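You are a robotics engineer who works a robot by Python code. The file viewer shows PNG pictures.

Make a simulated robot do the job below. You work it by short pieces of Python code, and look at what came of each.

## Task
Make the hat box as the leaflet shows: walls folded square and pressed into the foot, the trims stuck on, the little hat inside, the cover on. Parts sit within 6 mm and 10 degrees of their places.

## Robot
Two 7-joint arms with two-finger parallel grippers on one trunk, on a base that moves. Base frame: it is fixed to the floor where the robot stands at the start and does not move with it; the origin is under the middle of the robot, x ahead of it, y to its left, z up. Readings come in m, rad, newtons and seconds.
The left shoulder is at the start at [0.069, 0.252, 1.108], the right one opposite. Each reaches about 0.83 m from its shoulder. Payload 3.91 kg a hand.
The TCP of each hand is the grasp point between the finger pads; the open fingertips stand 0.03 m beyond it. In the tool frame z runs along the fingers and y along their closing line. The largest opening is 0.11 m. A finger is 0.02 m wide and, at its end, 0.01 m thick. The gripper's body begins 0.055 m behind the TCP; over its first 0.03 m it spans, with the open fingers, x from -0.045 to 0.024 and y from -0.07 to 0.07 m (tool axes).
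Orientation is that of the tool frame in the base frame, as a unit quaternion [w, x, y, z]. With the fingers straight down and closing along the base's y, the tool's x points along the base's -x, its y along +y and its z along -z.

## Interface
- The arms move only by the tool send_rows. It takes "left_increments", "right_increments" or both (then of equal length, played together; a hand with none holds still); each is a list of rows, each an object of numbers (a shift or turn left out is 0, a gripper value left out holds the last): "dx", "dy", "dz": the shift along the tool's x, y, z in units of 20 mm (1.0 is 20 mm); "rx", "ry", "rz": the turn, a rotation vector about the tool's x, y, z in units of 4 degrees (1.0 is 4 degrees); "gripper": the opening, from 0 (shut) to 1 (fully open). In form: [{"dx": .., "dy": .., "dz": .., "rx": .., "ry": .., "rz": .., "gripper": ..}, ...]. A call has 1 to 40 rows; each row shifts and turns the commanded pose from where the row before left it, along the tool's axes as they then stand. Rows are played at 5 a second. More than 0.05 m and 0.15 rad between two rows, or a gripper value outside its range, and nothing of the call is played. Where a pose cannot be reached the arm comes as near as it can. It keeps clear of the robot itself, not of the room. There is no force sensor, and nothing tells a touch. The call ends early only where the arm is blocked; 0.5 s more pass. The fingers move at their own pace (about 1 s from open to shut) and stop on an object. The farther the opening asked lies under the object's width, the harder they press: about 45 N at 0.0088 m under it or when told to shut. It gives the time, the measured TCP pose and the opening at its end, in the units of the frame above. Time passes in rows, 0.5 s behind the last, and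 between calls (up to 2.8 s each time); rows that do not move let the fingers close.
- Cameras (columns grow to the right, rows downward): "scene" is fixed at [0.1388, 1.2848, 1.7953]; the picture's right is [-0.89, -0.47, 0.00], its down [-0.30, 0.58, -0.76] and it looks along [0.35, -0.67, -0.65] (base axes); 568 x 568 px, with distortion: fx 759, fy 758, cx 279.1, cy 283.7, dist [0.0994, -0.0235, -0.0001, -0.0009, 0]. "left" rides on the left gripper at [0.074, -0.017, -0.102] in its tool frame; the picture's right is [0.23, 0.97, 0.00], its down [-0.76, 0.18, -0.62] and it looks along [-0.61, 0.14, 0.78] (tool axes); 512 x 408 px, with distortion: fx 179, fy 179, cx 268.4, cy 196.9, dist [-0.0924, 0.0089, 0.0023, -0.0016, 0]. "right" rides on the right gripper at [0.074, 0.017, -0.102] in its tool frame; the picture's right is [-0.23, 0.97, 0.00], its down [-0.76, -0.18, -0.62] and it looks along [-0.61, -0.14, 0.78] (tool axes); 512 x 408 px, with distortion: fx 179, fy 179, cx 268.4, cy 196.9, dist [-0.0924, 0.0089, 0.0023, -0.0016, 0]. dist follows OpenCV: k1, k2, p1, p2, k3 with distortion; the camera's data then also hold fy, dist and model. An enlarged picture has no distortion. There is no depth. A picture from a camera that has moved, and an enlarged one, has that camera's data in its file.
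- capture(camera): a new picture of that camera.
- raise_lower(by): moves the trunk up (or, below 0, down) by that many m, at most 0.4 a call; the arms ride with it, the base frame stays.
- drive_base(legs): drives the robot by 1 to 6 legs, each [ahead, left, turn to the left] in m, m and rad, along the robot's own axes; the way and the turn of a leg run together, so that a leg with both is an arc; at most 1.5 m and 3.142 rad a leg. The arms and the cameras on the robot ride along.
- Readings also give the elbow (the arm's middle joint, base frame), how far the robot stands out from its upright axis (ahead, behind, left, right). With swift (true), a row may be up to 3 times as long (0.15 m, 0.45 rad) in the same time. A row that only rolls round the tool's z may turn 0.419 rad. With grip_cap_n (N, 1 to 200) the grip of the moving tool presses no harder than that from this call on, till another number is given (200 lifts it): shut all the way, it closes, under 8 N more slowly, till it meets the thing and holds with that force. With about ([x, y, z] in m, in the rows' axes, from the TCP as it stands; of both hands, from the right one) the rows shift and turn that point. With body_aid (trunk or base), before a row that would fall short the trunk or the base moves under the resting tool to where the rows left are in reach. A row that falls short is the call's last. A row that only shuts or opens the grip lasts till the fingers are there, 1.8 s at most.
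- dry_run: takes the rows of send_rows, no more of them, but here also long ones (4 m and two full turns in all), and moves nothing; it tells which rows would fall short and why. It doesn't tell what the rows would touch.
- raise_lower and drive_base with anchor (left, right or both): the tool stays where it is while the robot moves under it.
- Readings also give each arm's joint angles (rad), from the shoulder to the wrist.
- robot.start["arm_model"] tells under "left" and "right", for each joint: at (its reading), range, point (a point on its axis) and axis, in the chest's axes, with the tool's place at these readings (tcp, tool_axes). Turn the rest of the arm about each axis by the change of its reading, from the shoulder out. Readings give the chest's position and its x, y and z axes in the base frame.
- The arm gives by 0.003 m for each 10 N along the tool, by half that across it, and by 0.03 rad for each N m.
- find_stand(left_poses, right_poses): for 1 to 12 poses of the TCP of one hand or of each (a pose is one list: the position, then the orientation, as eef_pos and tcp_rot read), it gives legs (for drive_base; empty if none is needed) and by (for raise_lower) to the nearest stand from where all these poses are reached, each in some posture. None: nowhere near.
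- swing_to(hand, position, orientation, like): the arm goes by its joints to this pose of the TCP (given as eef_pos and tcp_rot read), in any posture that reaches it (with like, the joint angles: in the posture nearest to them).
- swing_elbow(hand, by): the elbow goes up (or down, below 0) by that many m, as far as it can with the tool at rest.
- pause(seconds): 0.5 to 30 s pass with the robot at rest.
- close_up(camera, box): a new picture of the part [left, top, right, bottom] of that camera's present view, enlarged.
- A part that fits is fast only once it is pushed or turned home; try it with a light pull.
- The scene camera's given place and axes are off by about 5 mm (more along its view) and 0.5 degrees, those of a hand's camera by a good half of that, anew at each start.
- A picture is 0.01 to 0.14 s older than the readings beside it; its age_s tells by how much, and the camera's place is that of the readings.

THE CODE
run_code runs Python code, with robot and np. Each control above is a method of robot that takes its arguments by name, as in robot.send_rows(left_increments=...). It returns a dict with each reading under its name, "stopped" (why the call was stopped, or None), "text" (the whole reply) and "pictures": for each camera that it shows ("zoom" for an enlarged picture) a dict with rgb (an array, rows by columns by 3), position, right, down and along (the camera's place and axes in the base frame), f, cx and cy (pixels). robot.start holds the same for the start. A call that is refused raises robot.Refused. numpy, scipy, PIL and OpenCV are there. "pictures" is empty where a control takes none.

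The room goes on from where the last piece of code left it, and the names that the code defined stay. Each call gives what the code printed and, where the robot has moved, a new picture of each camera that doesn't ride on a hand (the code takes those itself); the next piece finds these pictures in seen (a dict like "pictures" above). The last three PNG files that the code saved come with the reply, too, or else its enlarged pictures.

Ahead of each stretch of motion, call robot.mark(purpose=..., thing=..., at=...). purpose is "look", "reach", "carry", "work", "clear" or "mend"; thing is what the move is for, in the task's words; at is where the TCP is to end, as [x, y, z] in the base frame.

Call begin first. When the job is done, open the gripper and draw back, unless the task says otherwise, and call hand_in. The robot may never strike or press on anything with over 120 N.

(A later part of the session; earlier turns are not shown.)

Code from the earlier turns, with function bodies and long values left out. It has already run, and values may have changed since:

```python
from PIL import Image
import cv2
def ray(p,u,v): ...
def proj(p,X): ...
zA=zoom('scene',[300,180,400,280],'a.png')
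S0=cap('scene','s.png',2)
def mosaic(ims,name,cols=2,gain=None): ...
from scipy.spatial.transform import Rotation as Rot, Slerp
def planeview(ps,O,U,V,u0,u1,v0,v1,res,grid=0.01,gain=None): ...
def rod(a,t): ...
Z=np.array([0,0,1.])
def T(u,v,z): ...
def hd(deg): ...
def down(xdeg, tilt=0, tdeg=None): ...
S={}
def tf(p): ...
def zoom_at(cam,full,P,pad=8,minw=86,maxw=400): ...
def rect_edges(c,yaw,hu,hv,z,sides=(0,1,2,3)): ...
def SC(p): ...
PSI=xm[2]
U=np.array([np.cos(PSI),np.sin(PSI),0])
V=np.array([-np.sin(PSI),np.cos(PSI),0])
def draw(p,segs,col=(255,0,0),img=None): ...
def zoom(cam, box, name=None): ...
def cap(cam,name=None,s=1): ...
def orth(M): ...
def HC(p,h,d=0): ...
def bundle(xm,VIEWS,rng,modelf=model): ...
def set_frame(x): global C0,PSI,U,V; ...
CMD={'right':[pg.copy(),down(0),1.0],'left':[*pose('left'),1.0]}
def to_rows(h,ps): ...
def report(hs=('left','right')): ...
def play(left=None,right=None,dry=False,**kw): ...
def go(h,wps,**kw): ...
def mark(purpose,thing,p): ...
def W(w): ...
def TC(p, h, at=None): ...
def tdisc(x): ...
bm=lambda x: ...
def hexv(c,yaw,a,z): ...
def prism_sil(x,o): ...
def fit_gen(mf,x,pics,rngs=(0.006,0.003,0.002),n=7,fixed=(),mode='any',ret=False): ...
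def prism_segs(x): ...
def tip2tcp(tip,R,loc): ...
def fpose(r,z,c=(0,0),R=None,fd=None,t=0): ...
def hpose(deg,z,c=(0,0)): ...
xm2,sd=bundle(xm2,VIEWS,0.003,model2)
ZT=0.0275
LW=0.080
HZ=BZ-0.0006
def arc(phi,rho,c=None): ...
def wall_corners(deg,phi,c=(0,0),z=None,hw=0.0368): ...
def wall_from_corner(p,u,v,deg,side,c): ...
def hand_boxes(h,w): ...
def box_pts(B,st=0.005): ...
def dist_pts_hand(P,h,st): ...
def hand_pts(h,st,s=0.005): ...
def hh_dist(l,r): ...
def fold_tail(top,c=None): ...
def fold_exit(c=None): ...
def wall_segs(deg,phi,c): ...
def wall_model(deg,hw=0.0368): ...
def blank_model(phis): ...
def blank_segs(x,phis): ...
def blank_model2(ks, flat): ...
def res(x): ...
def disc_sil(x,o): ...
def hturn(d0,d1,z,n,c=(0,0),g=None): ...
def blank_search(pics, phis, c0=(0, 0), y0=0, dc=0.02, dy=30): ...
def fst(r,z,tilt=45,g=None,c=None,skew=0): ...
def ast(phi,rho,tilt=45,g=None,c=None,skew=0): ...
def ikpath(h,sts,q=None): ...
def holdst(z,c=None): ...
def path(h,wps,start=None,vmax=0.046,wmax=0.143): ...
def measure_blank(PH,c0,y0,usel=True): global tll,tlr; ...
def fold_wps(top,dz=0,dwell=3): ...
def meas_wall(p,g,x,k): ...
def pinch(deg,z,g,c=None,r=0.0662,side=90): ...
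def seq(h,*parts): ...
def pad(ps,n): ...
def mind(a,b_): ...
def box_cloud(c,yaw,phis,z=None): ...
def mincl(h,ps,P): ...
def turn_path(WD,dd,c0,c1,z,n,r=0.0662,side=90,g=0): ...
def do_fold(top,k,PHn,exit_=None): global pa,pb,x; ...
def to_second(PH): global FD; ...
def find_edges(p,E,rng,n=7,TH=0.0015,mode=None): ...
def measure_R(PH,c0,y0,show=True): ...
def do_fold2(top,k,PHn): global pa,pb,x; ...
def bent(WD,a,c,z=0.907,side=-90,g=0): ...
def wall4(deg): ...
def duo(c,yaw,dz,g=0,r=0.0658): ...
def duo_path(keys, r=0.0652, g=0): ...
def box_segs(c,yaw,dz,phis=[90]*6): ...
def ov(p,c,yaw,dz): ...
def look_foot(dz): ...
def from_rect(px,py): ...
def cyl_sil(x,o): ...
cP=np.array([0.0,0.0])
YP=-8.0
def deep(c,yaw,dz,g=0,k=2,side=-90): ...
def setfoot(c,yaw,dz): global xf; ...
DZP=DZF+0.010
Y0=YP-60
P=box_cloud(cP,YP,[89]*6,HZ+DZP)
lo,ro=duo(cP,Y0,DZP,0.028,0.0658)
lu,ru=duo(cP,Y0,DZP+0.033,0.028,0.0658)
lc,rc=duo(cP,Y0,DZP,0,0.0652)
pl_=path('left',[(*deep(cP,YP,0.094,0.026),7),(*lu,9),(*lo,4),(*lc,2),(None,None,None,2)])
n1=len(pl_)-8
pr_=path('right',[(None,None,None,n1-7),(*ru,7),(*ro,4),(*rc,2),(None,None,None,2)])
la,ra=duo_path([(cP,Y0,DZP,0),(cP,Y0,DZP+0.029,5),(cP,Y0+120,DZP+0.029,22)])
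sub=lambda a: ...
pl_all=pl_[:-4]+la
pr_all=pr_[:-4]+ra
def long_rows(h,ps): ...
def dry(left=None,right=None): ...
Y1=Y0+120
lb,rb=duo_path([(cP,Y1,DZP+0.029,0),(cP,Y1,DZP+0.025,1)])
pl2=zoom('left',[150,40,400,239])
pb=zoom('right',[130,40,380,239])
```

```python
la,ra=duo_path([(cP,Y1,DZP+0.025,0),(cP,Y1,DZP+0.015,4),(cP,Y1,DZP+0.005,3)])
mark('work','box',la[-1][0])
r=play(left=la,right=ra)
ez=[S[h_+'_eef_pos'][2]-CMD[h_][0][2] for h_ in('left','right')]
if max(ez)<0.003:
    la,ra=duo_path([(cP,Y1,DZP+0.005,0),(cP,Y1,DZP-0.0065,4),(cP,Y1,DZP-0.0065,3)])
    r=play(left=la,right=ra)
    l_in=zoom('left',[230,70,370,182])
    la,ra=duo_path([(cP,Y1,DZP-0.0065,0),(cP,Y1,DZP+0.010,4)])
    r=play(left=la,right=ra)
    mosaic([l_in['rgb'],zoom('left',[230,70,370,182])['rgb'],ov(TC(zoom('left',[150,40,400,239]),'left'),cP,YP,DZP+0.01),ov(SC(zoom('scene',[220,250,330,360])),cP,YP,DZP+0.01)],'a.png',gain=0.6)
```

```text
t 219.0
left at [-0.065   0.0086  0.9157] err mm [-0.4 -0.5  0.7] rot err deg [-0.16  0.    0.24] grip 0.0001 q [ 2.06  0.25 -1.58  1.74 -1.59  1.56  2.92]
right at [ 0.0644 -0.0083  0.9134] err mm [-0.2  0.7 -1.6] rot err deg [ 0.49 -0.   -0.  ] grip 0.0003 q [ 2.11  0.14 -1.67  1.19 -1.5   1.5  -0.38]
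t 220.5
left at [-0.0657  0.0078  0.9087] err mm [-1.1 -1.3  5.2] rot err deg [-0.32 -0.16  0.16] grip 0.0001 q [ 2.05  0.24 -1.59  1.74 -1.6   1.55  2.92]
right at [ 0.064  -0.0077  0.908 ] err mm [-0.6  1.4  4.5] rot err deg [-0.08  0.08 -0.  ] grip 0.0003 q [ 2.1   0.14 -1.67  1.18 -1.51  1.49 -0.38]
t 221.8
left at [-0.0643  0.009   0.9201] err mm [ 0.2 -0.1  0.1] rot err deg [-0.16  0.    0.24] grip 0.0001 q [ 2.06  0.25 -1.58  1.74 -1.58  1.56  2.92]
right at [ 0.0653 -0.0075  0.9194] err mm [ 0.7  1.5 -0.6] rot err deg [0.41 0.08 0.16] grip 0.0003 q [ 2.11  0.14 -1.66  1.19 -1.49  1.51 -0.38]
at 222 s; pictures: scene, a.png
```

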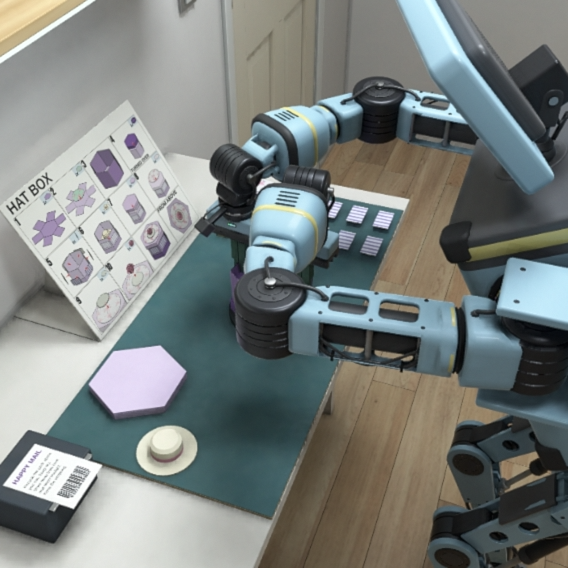

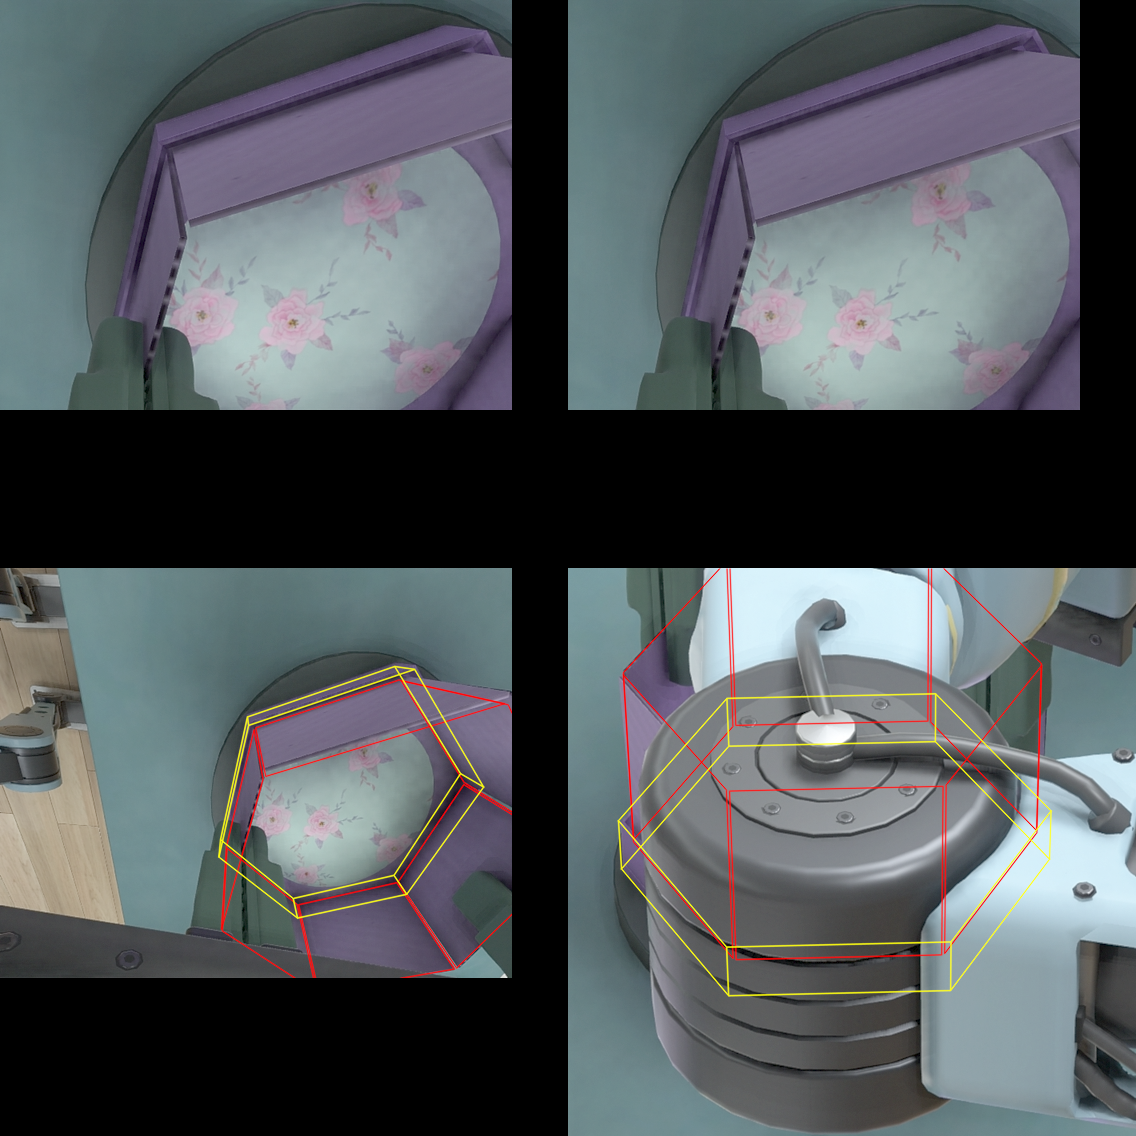

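```python
def leaf_region(x0,y0,x1,y1,s=4):
    # sharp rectified view of a part of the leaflet, in the coordinates of leaf_rect.png
    zt=zoom('scene',[0,95,205,345]); M=cv2.getPerspectiveTransform(np.float32([[0,0],[1600,0],[1600,1250],[0,1250]]),np.float32([[22,258],[313,11],[477,285],[251,558]]))
    cs=cv2.perspectiveTransform(np.float32([[[x0,y0],[x1,y0],[x1,y1],[x0,y1]]]),M)[0]
    Pw=np.array([ray(zt,*q)[0]+ray(zt,*q)[1] for q in cs]); z=zoom_at('scene',S0,Pw,pad=2,minw=60)
    w,h_=int((x1-x0)*s),int((y1-y0)*s)
    return cv2.warpPerspective(z['rgb'],cv2.getPerspectiveTransform(proj(z,Pw).astype(np.float32),np.float32([[0,0],[w,0],[w,h_],[0,h_]])),(w,h_),flags=cv2.INTER_CUBIC)
i1=leaf_region(490,560,760,840,3); i2=leaf_region(860,900,1170,1210,2.7)
mosaic([i1,i2],'a.png')
Image.fromarray(planeview([SC(zA)],T(-0.07,-0.30,0.822),-V,-U,-0.09,0.09,-0.09,0.09,0.00025,grid=0)).save('b.png')
```

```text
at 222 s; pictures: a.png, b.png
```

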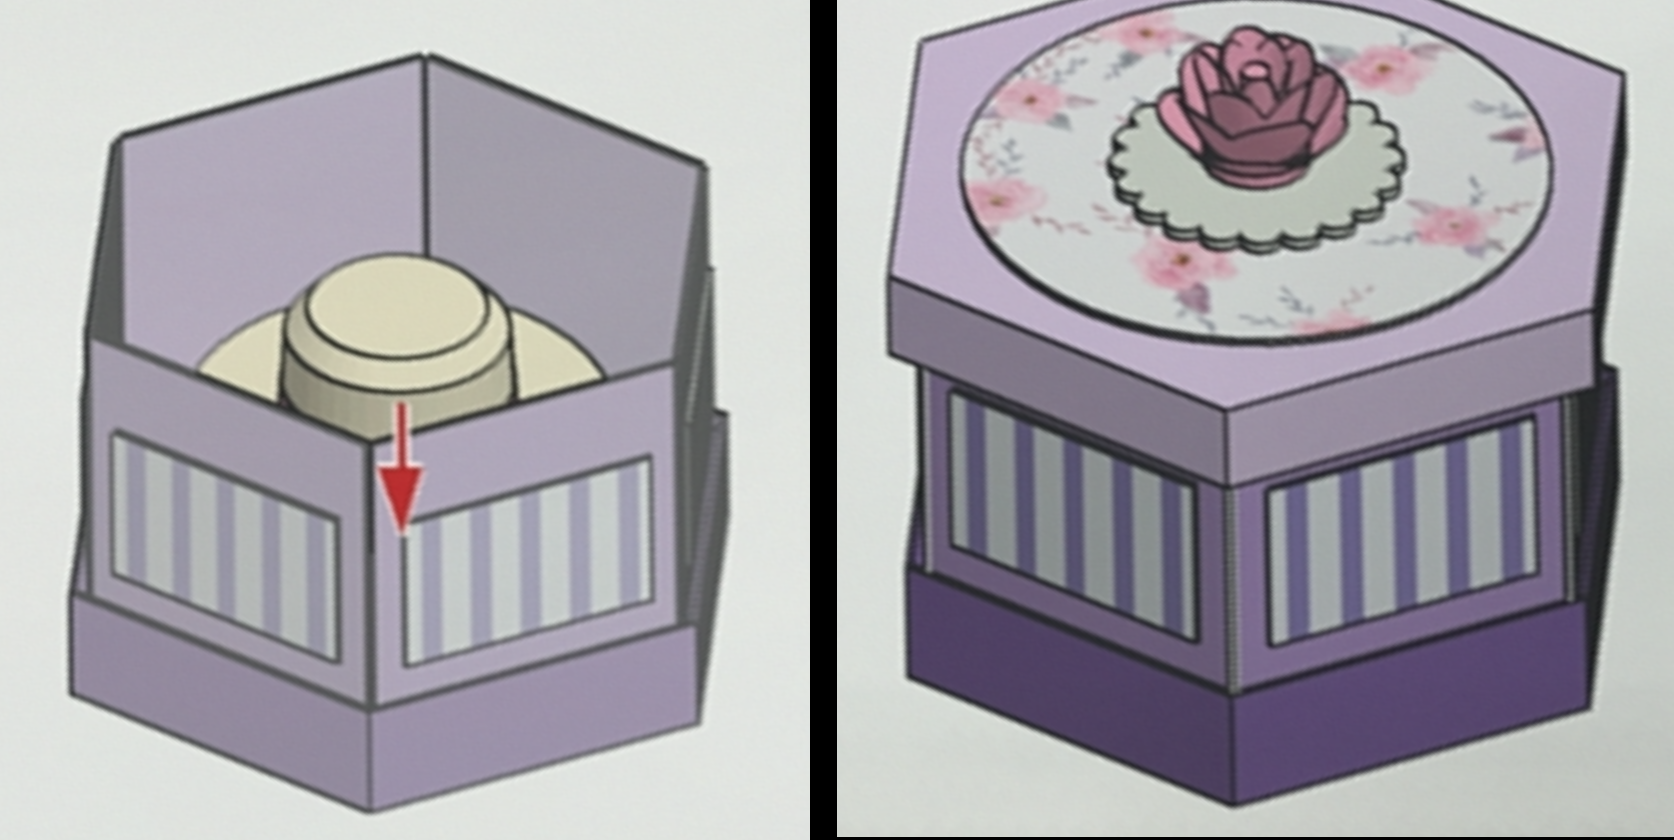

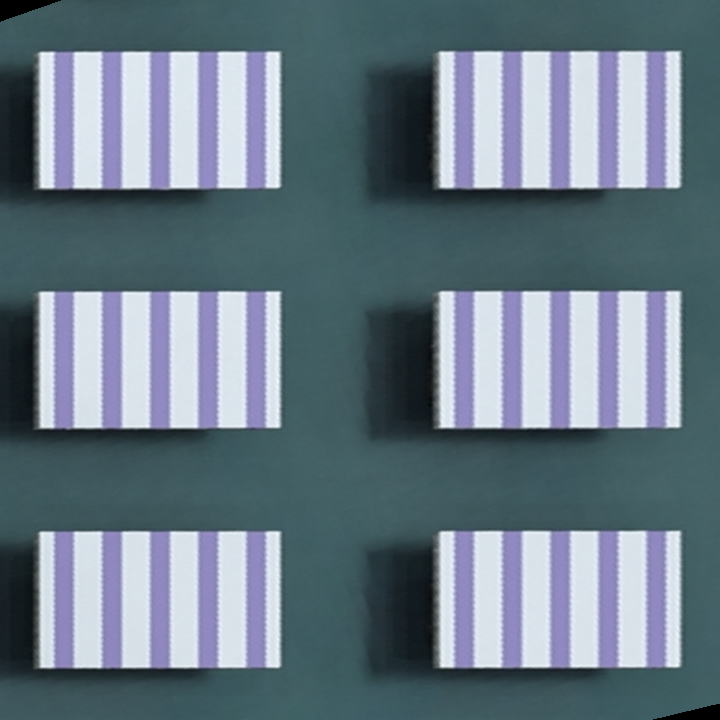

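```python
PZ=0.8221; PTH=0.0015; PAN=[tf(np.r_[xm2[10+2*k:12+2*k],PZ]) for k in range(6)]; PYAW=np.degrees(xm2[9]-PSI); print(np.array(PAN),PYAW)
TH=15.0; PROT=0.0022
def tool_on_panel(c,n,up,g,off=0.0):
    # c: centre of the panel's back face, n: its printed side's normal, up: its up direction
    s,k=np.sin(np.radians(TH)),np.cos(np.radians(TH)); z=-n*k-up*s; xx=up*k-n*s; R=np.stack([xx,np.cross(z,xx),z],1)
    corner=c-n*PROT+up*0.007+n*off
    return (corner-R@np.array([0.0097,0,ZT]),R,W(g))
def pickst(k,off=0,g=0.076,c=None,yaw=None):
    c=PAN[k] if c is None else c; yaw=PYAW if yaw is None else yaw
    return tool_on_panel(T(c[0],c[1],c[2]-PTH),Z,hd(yaw),g,off)
ZPAN=HZ+DZP+LW-0.037
def wallst(FD,off=0,g=0.057,c=None,dz=0,dt=0):
    c=cP if c is None else c
    return tool_on_panel(T(c[0],c[1],ZPAN+dz)+hd(FD)*0.0658+hd(FD+90)*dt,hd(FD),Z,g,off)
def to_wall(k,FD,start=None):
    a=pickst(k,0.035,0.057); b_=wallst(FD,0.035)
    return path('right',[(*a,3),((a[0]+b_[0])/2+Z*0.025,Slerp([0,1],Rot.from_matrix([a[1],b_[1]]))(0.5).as_matrix(),None,7),(*b_,7),(*wallst(FD,0.004),4)],start=start)
for FDx in (-128,-115,-100):
  for k in (2,3):
    ps=to_wall(k,FDx,pickst(k,0,0.057)); o=ikpath('right',ps,q=np.array([1.9,1.0,-1.6,2.1,-1.6,1.7,1.1]))
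    qs=np.array([i[4] for i in o]); print(FDx,k,len(ps),'err',max(i[0] for i in o),'margin',min(i[2] for i in o),'max dq',np.abs(np.diff(qs,axis=0)).max(0),'\n   start',qs[0],'end',qs[-1],o[-1][5],o[-1][6],'low',min(hand_pts('right',s,0.01)[:,2].min() for s in ps[3:]).round(3))
```

```text
[[-0.0098 -0.25    0.8221]
 [-0.0695 -0.2499  0.8221]
 [-0.1296 -0.2501  0.8221]
 [-0.0098 -0.3499  0.8221]
 [-0.0696 -0.3499  0.8221]
 [-0.1296 -0.35    0.8221]] 0.07422842582519786
-128 2 25 err 1.6 margin 0.05 max dq [0.26 0.08 0.23 0.06 0.16 0.11 0.21] 
   start [ 1.87  1.   -1.57  2.07 -1.52  1.6   1.08] end [ 0.82  0.82 -0.82  2.23 -2.62  0.44  0.28] [-0.35 -0.47  0.89] [-0.17 -0.22  0.92] low 0.841
-128 3 25 err 0.0 margin 0.15 max dq [0.29 0.08 0.26 0.1  0.22 0.12 0.17] 
   start [ 1.91  0.94 -1.56  1.51 -1.51  1.66  0.58] end [ 0.83  0.83 -0.84  2.23 -2.65  0.43  0.31] [-0.35 -0.47  0.89] [-0.17 -0.22  0.92] low 0.841
-115 2 25 err 0.0 margin 0.16 max dq [0.1  0.04 0.16 0.06 0.07 0.16 0.14] 
   start [ 1.87  1.   -1.57  2.07 -1.52  1.6   1.08] end [ 1.57  1.   -1.61  2.06 -1.97 -0.01 -0.07] [-0.27 -0.51  1.01] [-0.12 -0.25  0.92] low 0.841
-115 3 25 err 0.0 margin 0.29 max dq [0.16 0.04 0.15 0.09 0.31 0.15 0.43] 
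   start [ 1.91  0.94 -1.56  1.51 -1.51  1.66  0.58] end [ 1.52  1.   -1.56  2.06 -1.34  0.02 -0.72] [-0.27 -0.51  1.01] [-0.12 -0.25  0.92] low 0.841
-100 2 27 err 0.0 margin 0.28 max dq [0.1  0.05 0.08 0.07 0.19 0.11 0.3 ] 
   start [ 1.87  1.   -1.57  2.07 -1.52  1.6   1.08] end [ 1.28  0.89 -1.12  1.81 -0.86  0.58 -1.32] [-0.27 -0.48  0.96] [-0.05 -0.28  0.92] low 0.841
-100 3 27 err 0.0 margin 0.29 max dq [0.09 0.05 0.07 0.06 0.13 0.1  0.24] 
   start [ 1.91  0.94 -1.56  1.51 -1.51  1.67  0.58] end [ 1.27  0.88 -1.11  1.81 -0.87  0.58 -1.31] [-0.27 -0.48  0.96] [-0.05 -0.28  0.92] low 0.841
at 222 s; pictures: none, as the robot has not moved
```

```python
FD=-102.0; Y2=Y1-34   # walls then at -102, -42, ...
la,ra=duo_path([(cP,Y1,DZP+0.010,0),(cP,Y1,DZP-0.0005,3),(cP,Y2,DZP-0.0005,7)])
lo,ro=duo(cP,Y2,DZP,0.028,0.0658); lu,ru=duo(cP,Y2,DZP+0.034,0.028,0.0658)
YP=-102+120.0
P=box_cloud(cP,YP,[89]*6,HZ+DZP)
WT=HZ+DZP+LW
def lwall(FD,depth,g,c=None): return pinch(FD,WT-depth+ZT,g,cP if c is None else c,0.0658,90)
order=[2,1,5,0,4,3]
pr_=ra+path('right',[(*ro,2),(None,None,None,1),(*ru,3),(*pickst(order[0],0.02),15)],start=ra[-1])
pl_=la+path('left',[(*lo,2),(None,None,None,1),(*lu,3),(None,None,None,3),(*lwall(FD,-0.014,0.028),10),(*lwall(FD,0.010,0.028),3)],start=la[-1])
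print(len(pl_),len(pr_),mind(pl_,pr_),mincl('left',pl_[10:],P),mincl('right',pr_[10:],P))
tw=to_wall(order[0],FD,pickst(order[0],0,0.057))
print('at wall',hh_dist(lwall(FD,0.051,0.028),wallst(FD)),mind(tw,[lwall(FD,0.01,0.028)]),min(mincl('right',tw,P)))
dry(pl_,pr_+[pickst(order[0])]+tw)
```

```text
33 31 14.4 [6, 13, 13, 13, 14, 19, 19, 19, 19, 18, 15, 14, 15, 23, 23, 15, 14, 15, 18, 19, 16, 13, 13] [6, 13, 13, 13, 14, 19, 20, 19, 13, 1, 1, 20, 37, 57, 70, 84, 100, 116, 129, 137, 140]
at wall 0.018799999999999935 23.3 2
dry: every row is in reach
at 222 s; pictures: scene
```

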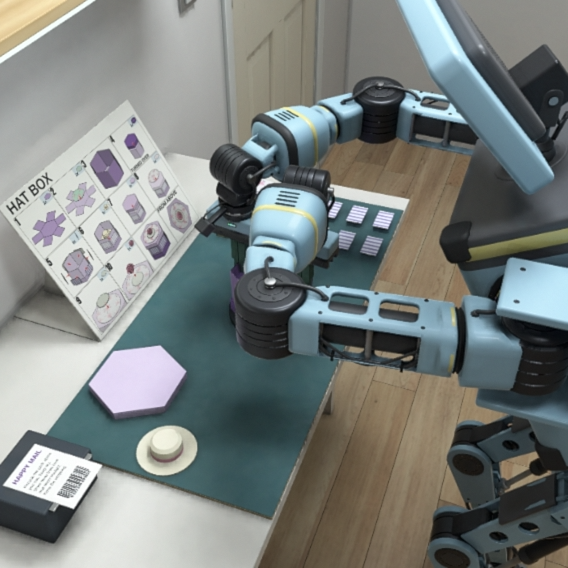

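```python
la,ra=duo_path([(cP,Y1,DZP+0.010,0),(cP,Y1,DZP+0.001,2),(cP,Y2,DZP+0.0005,7),(cP,Y2,DZP-0.003,2)])
pk=pickst(order[0],0.02)
pr_=ra+path('right',[(*ro,2),(None,None,None,1),(*ru,3),(T(-0.01,-0.15,0.94),down(25,6,180),W(0.05),6),(*pk,9)],start=ra[-1])
pl_=la+path('left',[(*lo,2),(None,None,None,1),(*lu,3),(None,None,None,2),(*lwall(FD,-0.014,0.028),10),(*lwall(FD,0.010,0.028),3)],start=la[-1])
print(len(pl_),len(pr_),mind(pl_,pr_),min(mincl('left',pl_[13:],P)),min(mincl('right',pr_[13:],P)))
mark('carry','box',la[-1][0]); r=play(left=pl_[:14],right=pr_[:14])
mark('reach','striped panel',pickst(order[0])[0]); r=play(left=pl_[14:],right=pr_[14:])
setfoot(cP,YP,0.010)
def panel_sil(x,o):
    E=[]
    for (a,b_,n) in rect_edges(x[:2],x[2],0.0171,0.0301,x[3]):
        E.append((a,b_,n))
    return E
def see_panel(k):
    c=PAN[k]; z=zoom('right',[200,85,330,189]); p=TC(z,'right')
    x,n,e=fit_gen(panel_sil,[*T(*c)[:2],PSI,PZ],[p],rngs=(0.004,0.002,0.001),mode='red',n=11); cc=tf(np.r_[x[:2],x[3]]); print('panel',k,(cc-c)*1000,np.degrees(x[2]-PSI).round(2),n,e)
    return cc,np.degrees(x[2]-PSI),draw(p,[e_[:2] for e_ in panel_sil(x,None)])
cc,yw,im=see_panel(order[0])
pl2=zoom('left',[130,40,430,279])
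mosaic([im,ov(TC(pl2,'left'),cP,YP,DZP),cap('right')['rgb'],pl2['rgb']],'a.png',gain=0.8)
```

```text
33 32 14.4 13 13
t 224.6
left at [-0.0494  0.0457  0.911 ] err mm [-0.5  1.7  1. ] rot err deg [ 0.    0.   -0.02] grip 0.0283 q [ 2.05  0.34 -1.58  1.76 -1.6   1.56  2.26]
right at [ 0.0487 -0.0427  0.9092] err mm [-0.2  1.3 -0.8] rot err deg [-0.2  -0.11 -0.17] grip 0.0276 q [ 2.11  0.27 -1.68  1.36 -1.52  1.49  0.26]
t 228.8
left at [-0.0133 -0.0621  0.9183] err mm [ 0.4  2.2 -1.7] rot err deg [-0.   -0.11 -0.2 ] grip 0.0283 q [ 2.05 -0.01 -1.56  1.32 -1.59  1.58  1.12]
right at [-0.1252 -0.2486  0.8665] err mm [-0.3  1.5 -1. ] rot err deg [0.21 0.15 0.08] grip 0.0755 q [ 2.08  0.99 -1.79  2.08 -1.44  1.5   1.07]
panel 2 [-0.2658  0.7732  0.497 ] 0.21 30 0.03
at 229 s; pictures: scene, a.png
```

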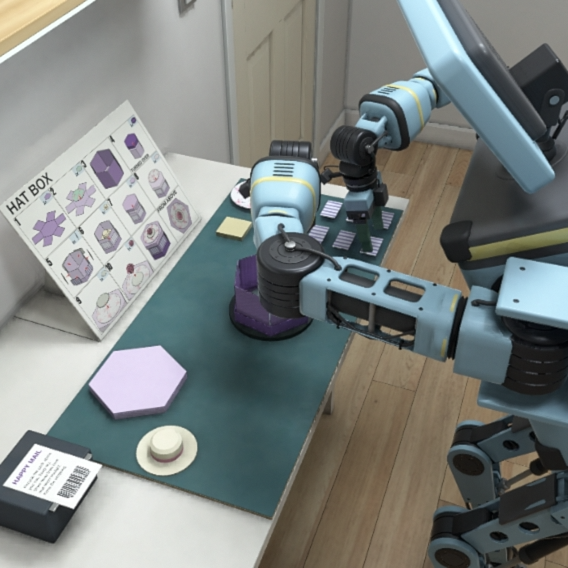

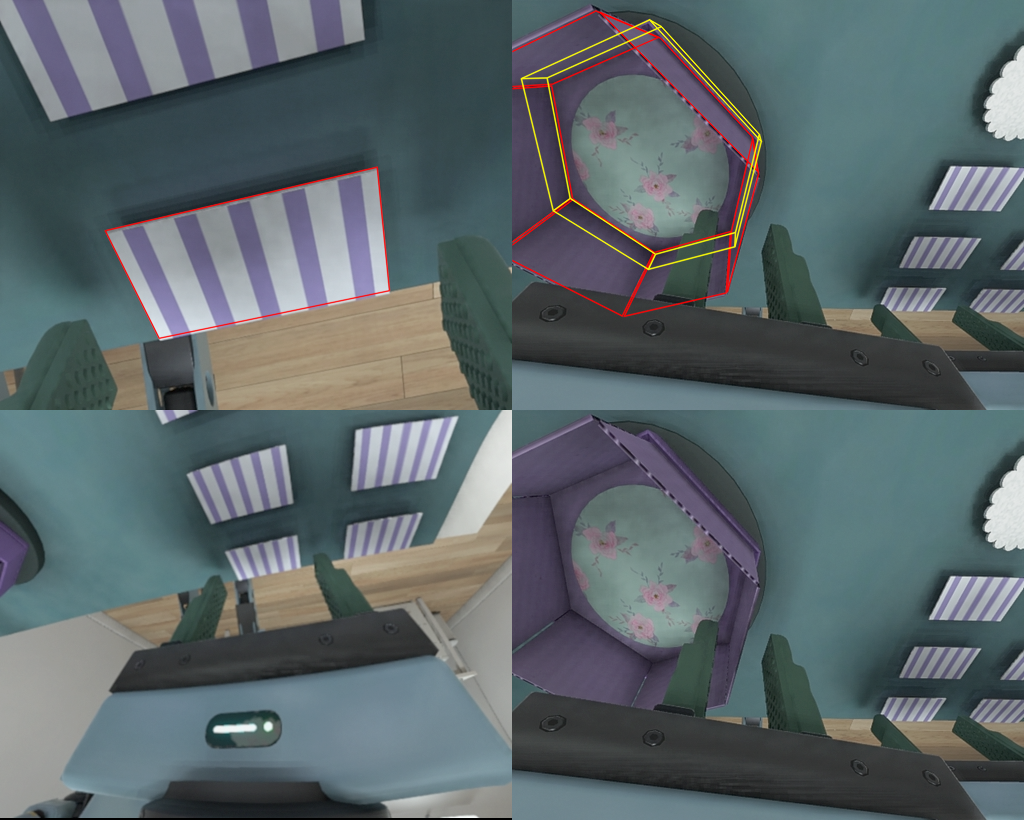

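```python
GP=0.0578
k=order[0]; PANm={k:(cc,yw)}
def pick_wps(k):
    c,y=PANm[k]
    return [(*pickst(k,0,0.074,c,y),4),(None,None,W(GP),2),(None,None,None,2),(*pickst(k,0.03,GP,c,y),3)]
mark('reach','striped panel',pickst(k)[0])
r=go('right',pick_wps(k))
def inhand():
    z=zoom('right',[195,95,335,207]); p=TC(z,'right',at=(pickst(2,0,GP,[0,0,PZ],0)[:2]))
    def mf(x,o):
        M=rod(V,x[3])@rod(U,x[4]); c=T(x[0],x[1],x[2]); return [(c+M@(a-c),c+M@(b_-c),M@n) for a,b_,n in rect_edges(c[:2],PSI+x[5],0.0171,0.0301,x[2])]
    x,n,e=fit_gen(mf,[0,0,PZ,0,0,0],[p],rngs=(0.003,0.0015,0.001),mode='any',n=11); print('in hand mm',((x[:3]-[0,0,PZ])*1000).round(1),'deg',np.degrees(x[3:]).round(1),n,e)
    return x,draw(p,[e_[:2] for e_ in mf(x,None)])
xh,im=inhand()
mosaic([im,zoom('scene',[320,170,400,250])['rgb'],zoom('left',[330,150,470,262])['rgb']],'a.png',gain=0.8)
```

```text
t 232.4
right at [-0.1243 -0.2498  0.876 ] err mm [ 0.8 -0.5 -2. ] rot err deg [0.14 0.03 0.23] grip 0.0597 q [ 2.11  0.99 -1.8   2.08 -1.42  1.51  1.08]
in hand mm [1.2 0.2 0.8] deg [1.6 0.1 0.2] 44 0.05
at 232 s; pictures: scene, a.png
```

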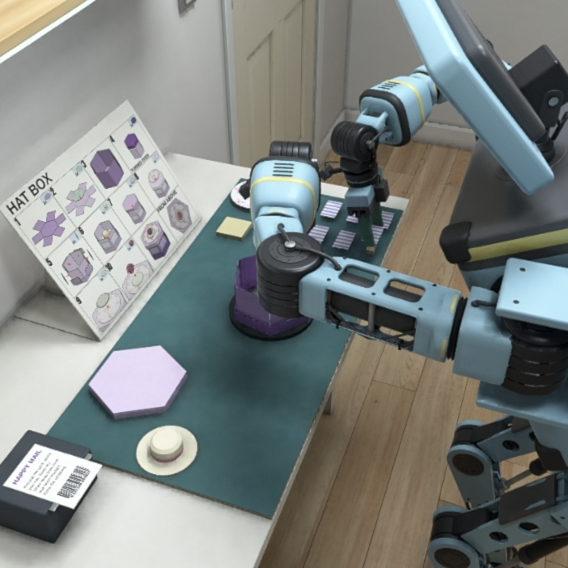

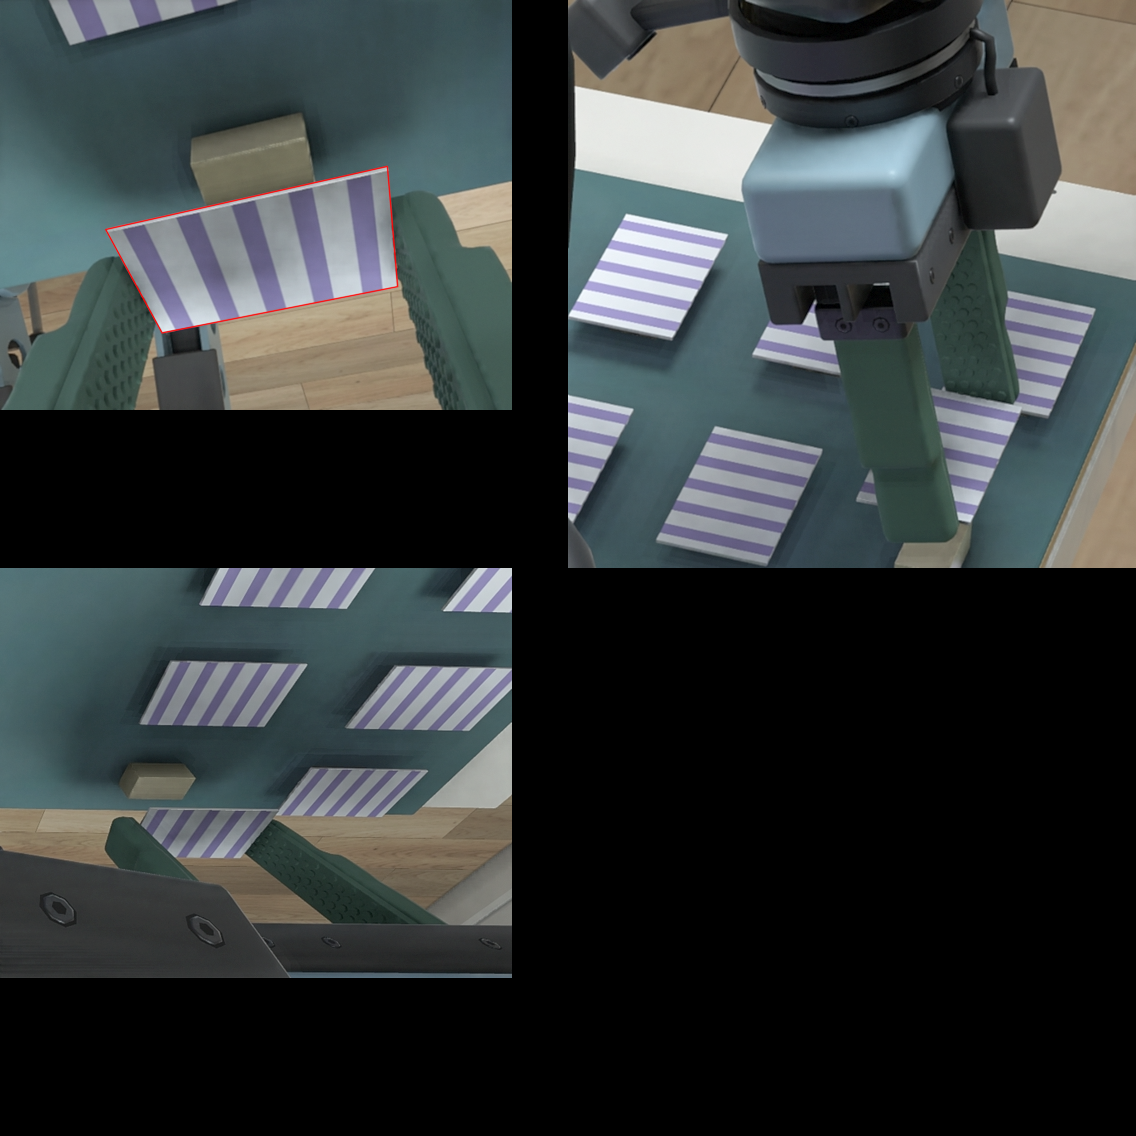

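```python
def carry_wps(FD,a,off=0.004,dz=0,dt=0,c=None):
    b_=wallst(FD,0.035,GP,c,dz,dt)
    return [((a[0]+b_[0])/2+Z*0.02,Slerp([0,1],Rot.from_matrix([a[1],b_[1]]))(0.5).as_matrix(),None,7),(*b_,8),(*wallst(FD,off,GP,c,dz,dt),4)]
mark('carry','striped panel',wallst(FD)[0])
r=go('right',carry_wps(FD,CMD['right'],dz=-0.001))
pb=zoom('right',[165,70,365,230]); pl2=zoom('left',[190,70,390,230])
def wall_panel_segs(FD,c=None):
    c=cP if c is None else c; o=T(c[0],c[1],ZPAN)+hd(FD)*0.0673; t=hd(FD+90); cs=[o+t*a*0.03+Z*b_*0.017 for a,b_ in((-1,-1),(1,-1),(1,1),(-1,1))]
    return [(cs[i],cs[(i+1)%4]) for i in range(4)]
def ov2(p): return draw(p,wall_panel_segs(FD),(0,255,0),ov(p,cP,YP,DZP))
mosaic([cv2.resize(i,None,fx=1.5,fy=1.5,interpolation=cv2.INTER_CUBIC) for i in[ov2(TC(pb,'right')),ov2(TC(pl2,'left')),pb['rgb'],pl2['rgb']]],'a.png',gain=0.7)
```

```text
t 237.6
right at [-0.0209 -0.0937  0.868 ] err mm [-0.8  0.9 -1.2] rot err deg [-0.1  -0.29 -0.22] grip 0.0597 q [ 1.35  0.92 -1.24  1.84 -0.78  0.48 -1.37]
at 238 s; pictures: scene, a.png
```

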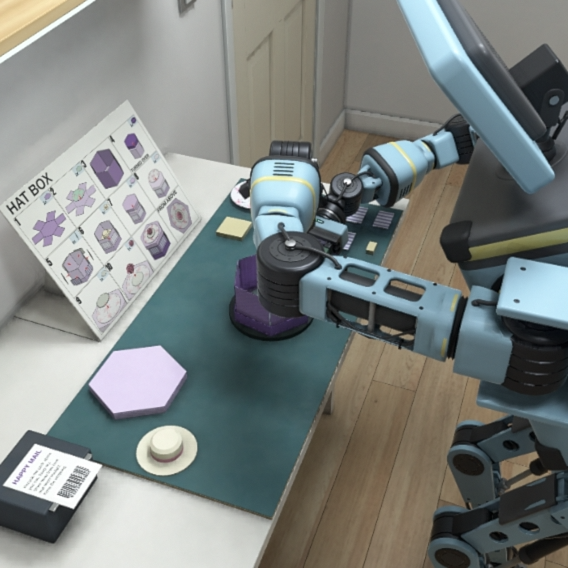

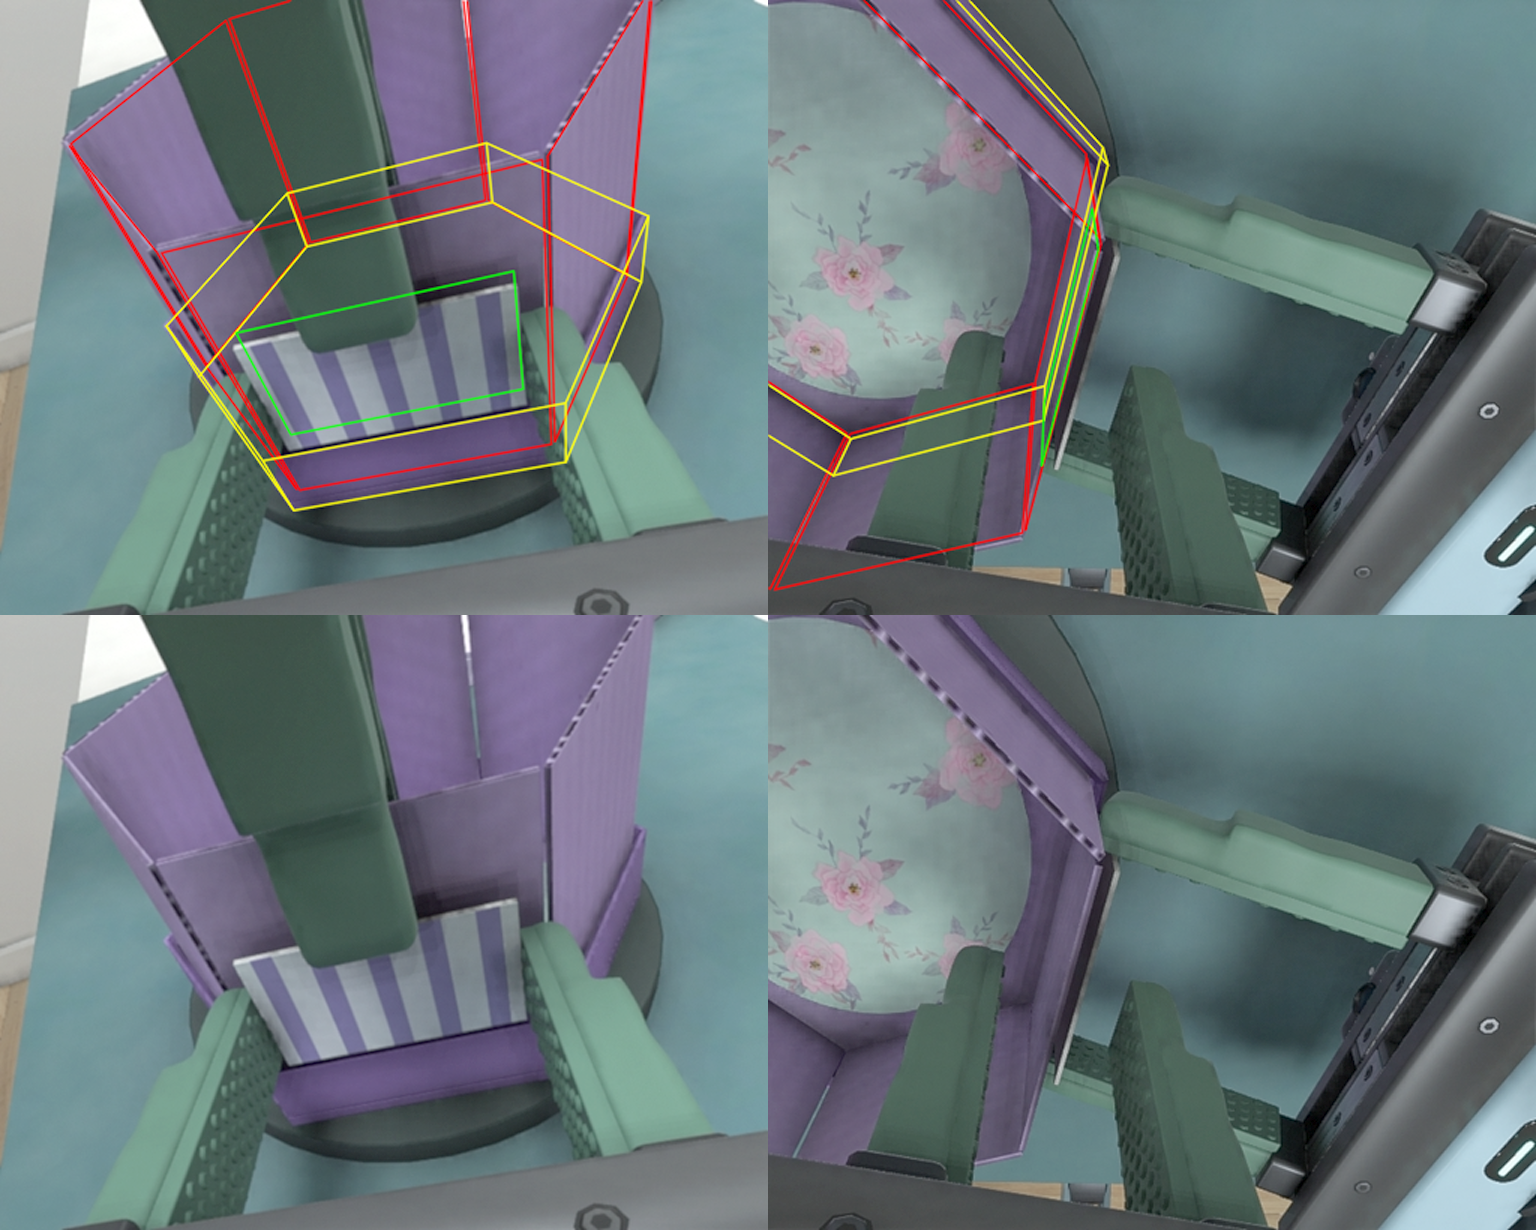

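```python
pl_=path('left',[(*lwall(FD,0.050,0.028),5),(None,None,W(0.008),2),(None,None,0,2),(None,None,None,2)])
pr_=path('right',[(*wallst(FD,0.0026,GP,dz=0.0005),3)])
mark('work','striped panel',pl_[-1][0])
r=play(left=pl_,right=pr_)
pb=zoom('right',[165,70,365,230]); pl2=zoom('left',[190,70,390,230])
mosaic([cv2.resize(i,None,fx=1.5,fy=1.5,interpolation=cv2.INTER_CUBIC) for i in[ov2(TC(pb,'right')),ov2(TC(pl2,'left')),pb['rgb'],pl2['rgb']]],'a.png',gain=0.7)
```

```text
t 240.9
left at [-0.0141 -0.063   0.8785] err mm [-0.4  1.3 -1.5] rot err deg [-0.   -0.11 -0.08] grip 0.0016 q [ 2.   -0.02 -1.62  1.31 -1.62  1.51  1.12]
right at [-0.0197 -0.0948  0.8698] err mm [ 0.1 -1.6 -0.9] rot err deg [-0.15 -0.12 -0.15] grip 0.0595 q [ 1.35  0.92 -1.24  1.84 -0.78  0.48 -1.36]
at 241 s; pictures: scene, a.png
```

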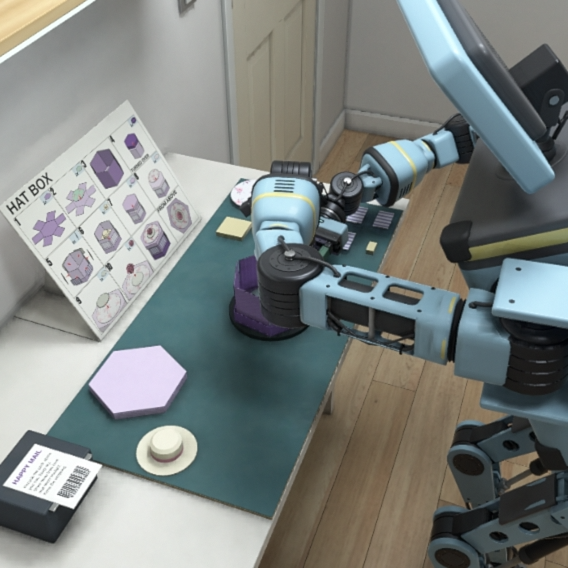

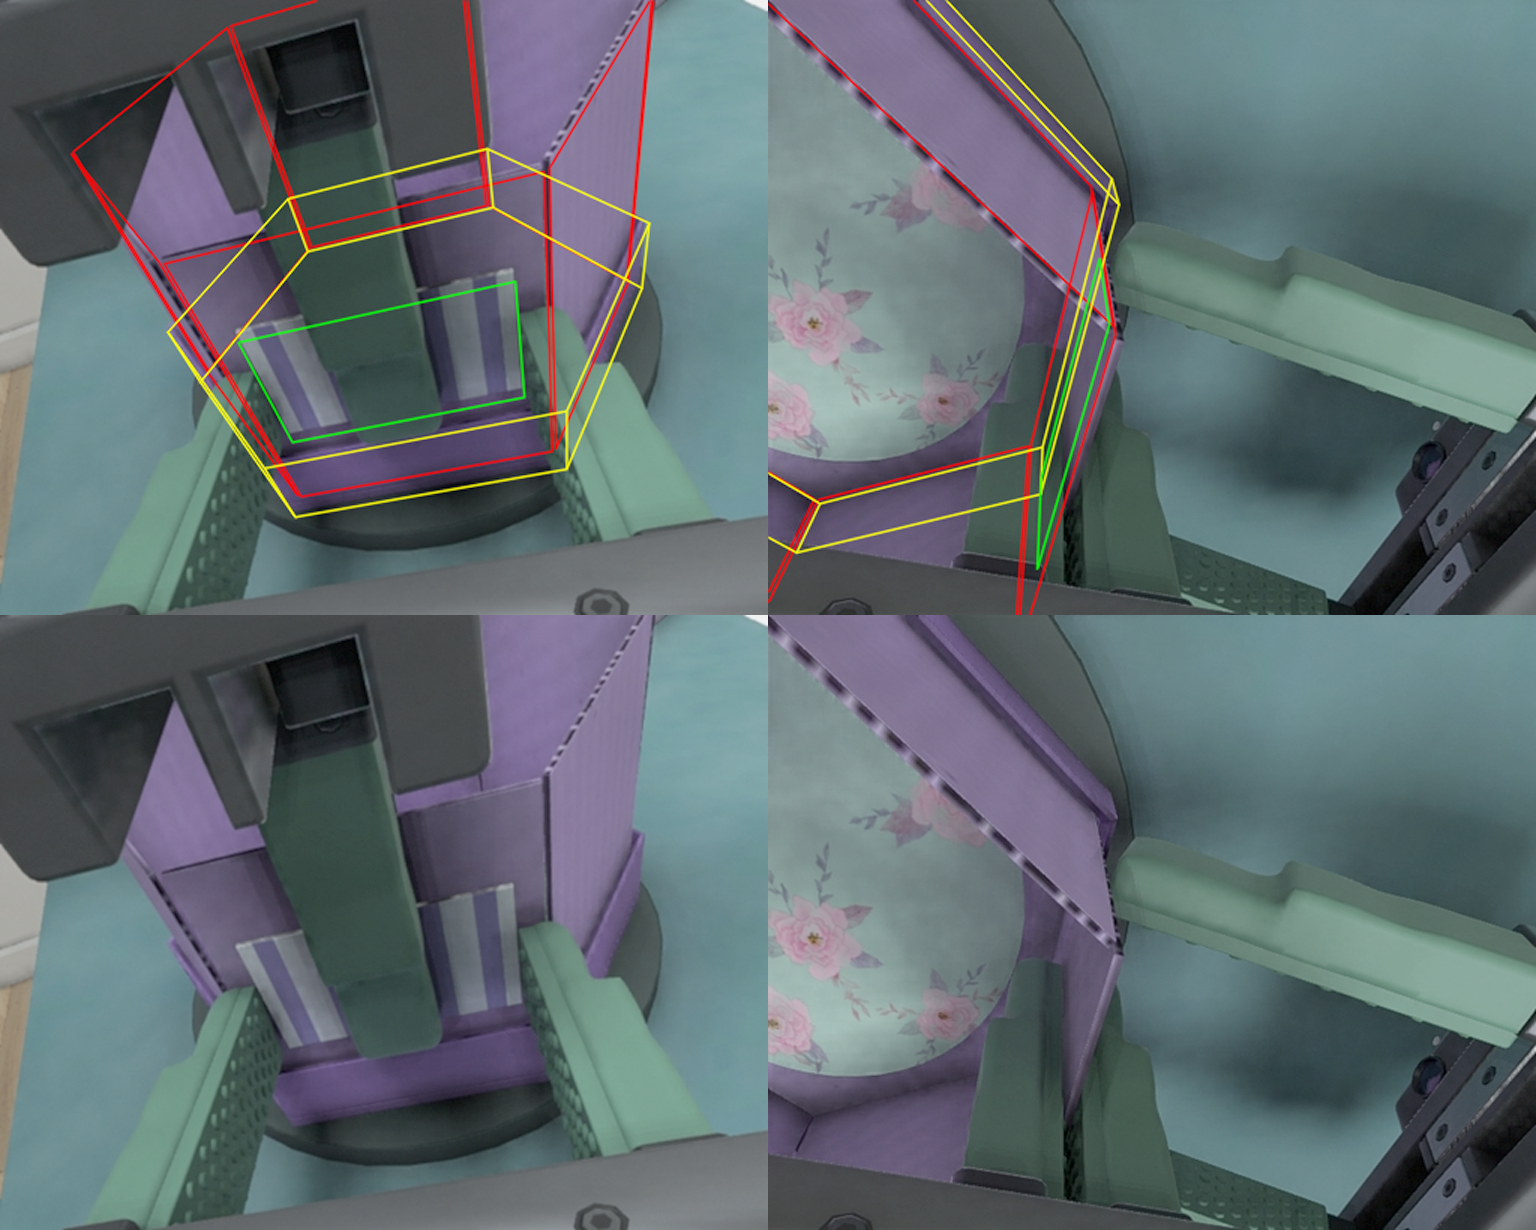

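```python
def leave_wps(knext):
    a=wallst(FD,0.04,0.076); b_=pickst(knext,0.02)
    return [(None,None,W(0.070),1),(None,None,W(0.074),1),(*a,3),((a[0]+b_[0])/2+Z*0.025,Slerp([0,1],Rot.from_matrix([a[1],b_[1]]))(0.5).as_matrix(),None,7),(*b_,8)]
def turn60(n=10,depth=0.050):
    s=np.linspace(0,1,n+1)[1:]; s=0.5*s+0.5*(3*s**2-2*s**3)
    return [lwall(FD+60*k_,depth,0) for k_ in s]
k=order[1]
pr_=path('right',leave_wps(k))
pl_=[tuple(CMD['left'])]*6+turn60(); pl_+=path('left',[(None,None,W(0.007),1),(None,None,None,2)],start=pl_[-1])
print(len(pl_),len(pr_),mind(pl_,pr_))
mark('reach','striped panel',pickst(k)[0])
r=play(left=pl_,right=pr_)
cc,yw,im=see_panel(k); PANm[k]=(cc,yw)
pl2=zoom('left',[190,70,390,230]); pb=zoom('right',[0,20,160,148])
mosaic([im,pl2['rgb'],draw(HC(pb,'right'),wall_panel_segs(FD+60),(0,255,0)),pb['rgb']],'a.png',gain=0.7)
```

```text
19 25 25.3
t 246.5
left at [ 0.0489 -0.0433  0.8808] err mm [-0.   0.8  0.8] rot err deg [0.2  0.11 0.14] grip 0.0071 q [ 1.98 -0.06 -1.6   1.03 -1.63  1.52  1.92]
right at [-0.0639 -0.2507  0.8657] err mm [ 0.9 -0.8 -1.8] rot err deg [-0.36 -0.11  0.04] grip 0.0762 q [ 2.13  0.86 -1.87  1.83 -1.38  1.48  0.93]
panel 1 [-1.1489  0.548   0.5023] -0.07 41 0.06
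at 247 s; pictures: scene, a.png
```

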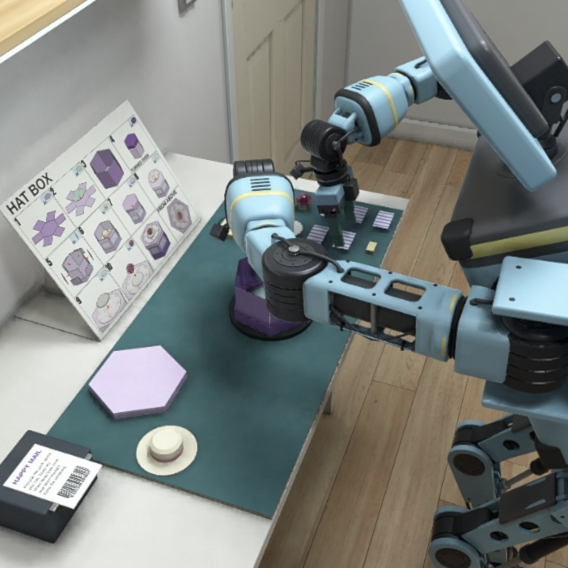

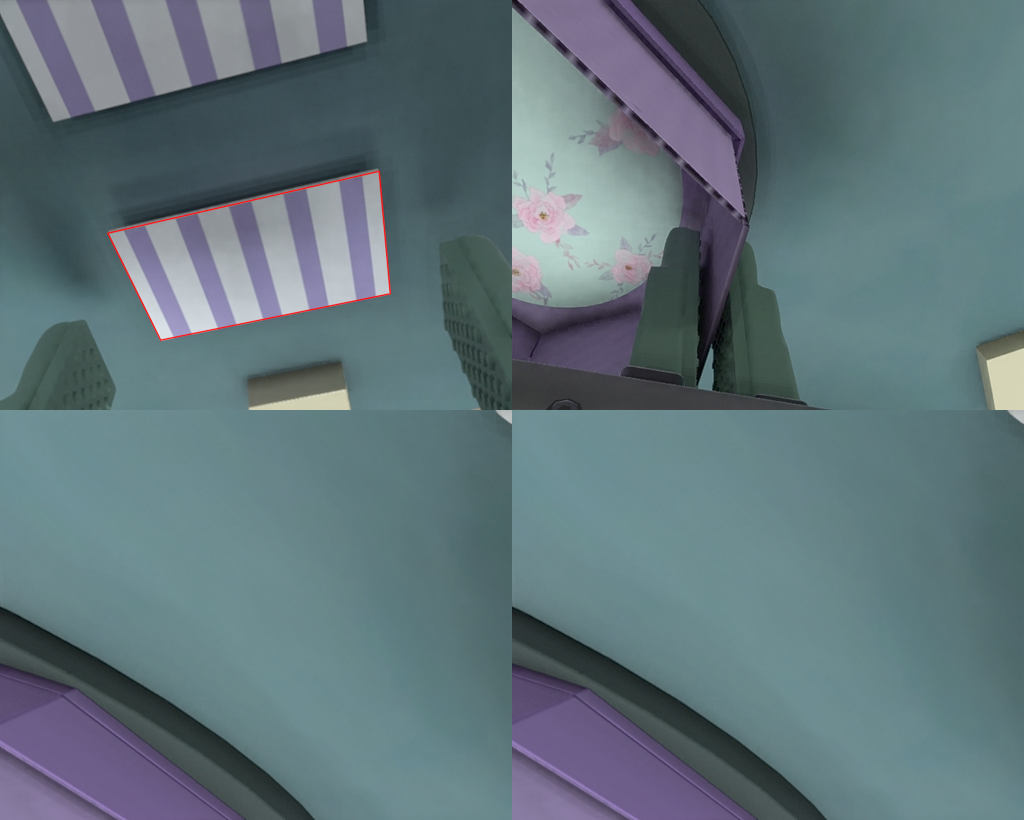

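```python
pf=cap('right'); print(proj(HC(pf,'right'),[s[0] for s in wall_panel_segs(FD+60)]))
Image.fromarray((255*(draw(HC(pf,'right'),wall_panel_segs(FD+60),(0,255,0))/255.)**0.7).astype(np.uint8)).resize((1280,1020),Image.LANCZOS).save('a.png')
```

```text
[[   -55.1387    126.0726]
 [ -1540.26     -229.7283]
 [-13073.4449  -1582.9793]
 [  -233.3161    154.0846]]
at 247 s; pictures: a.png
```

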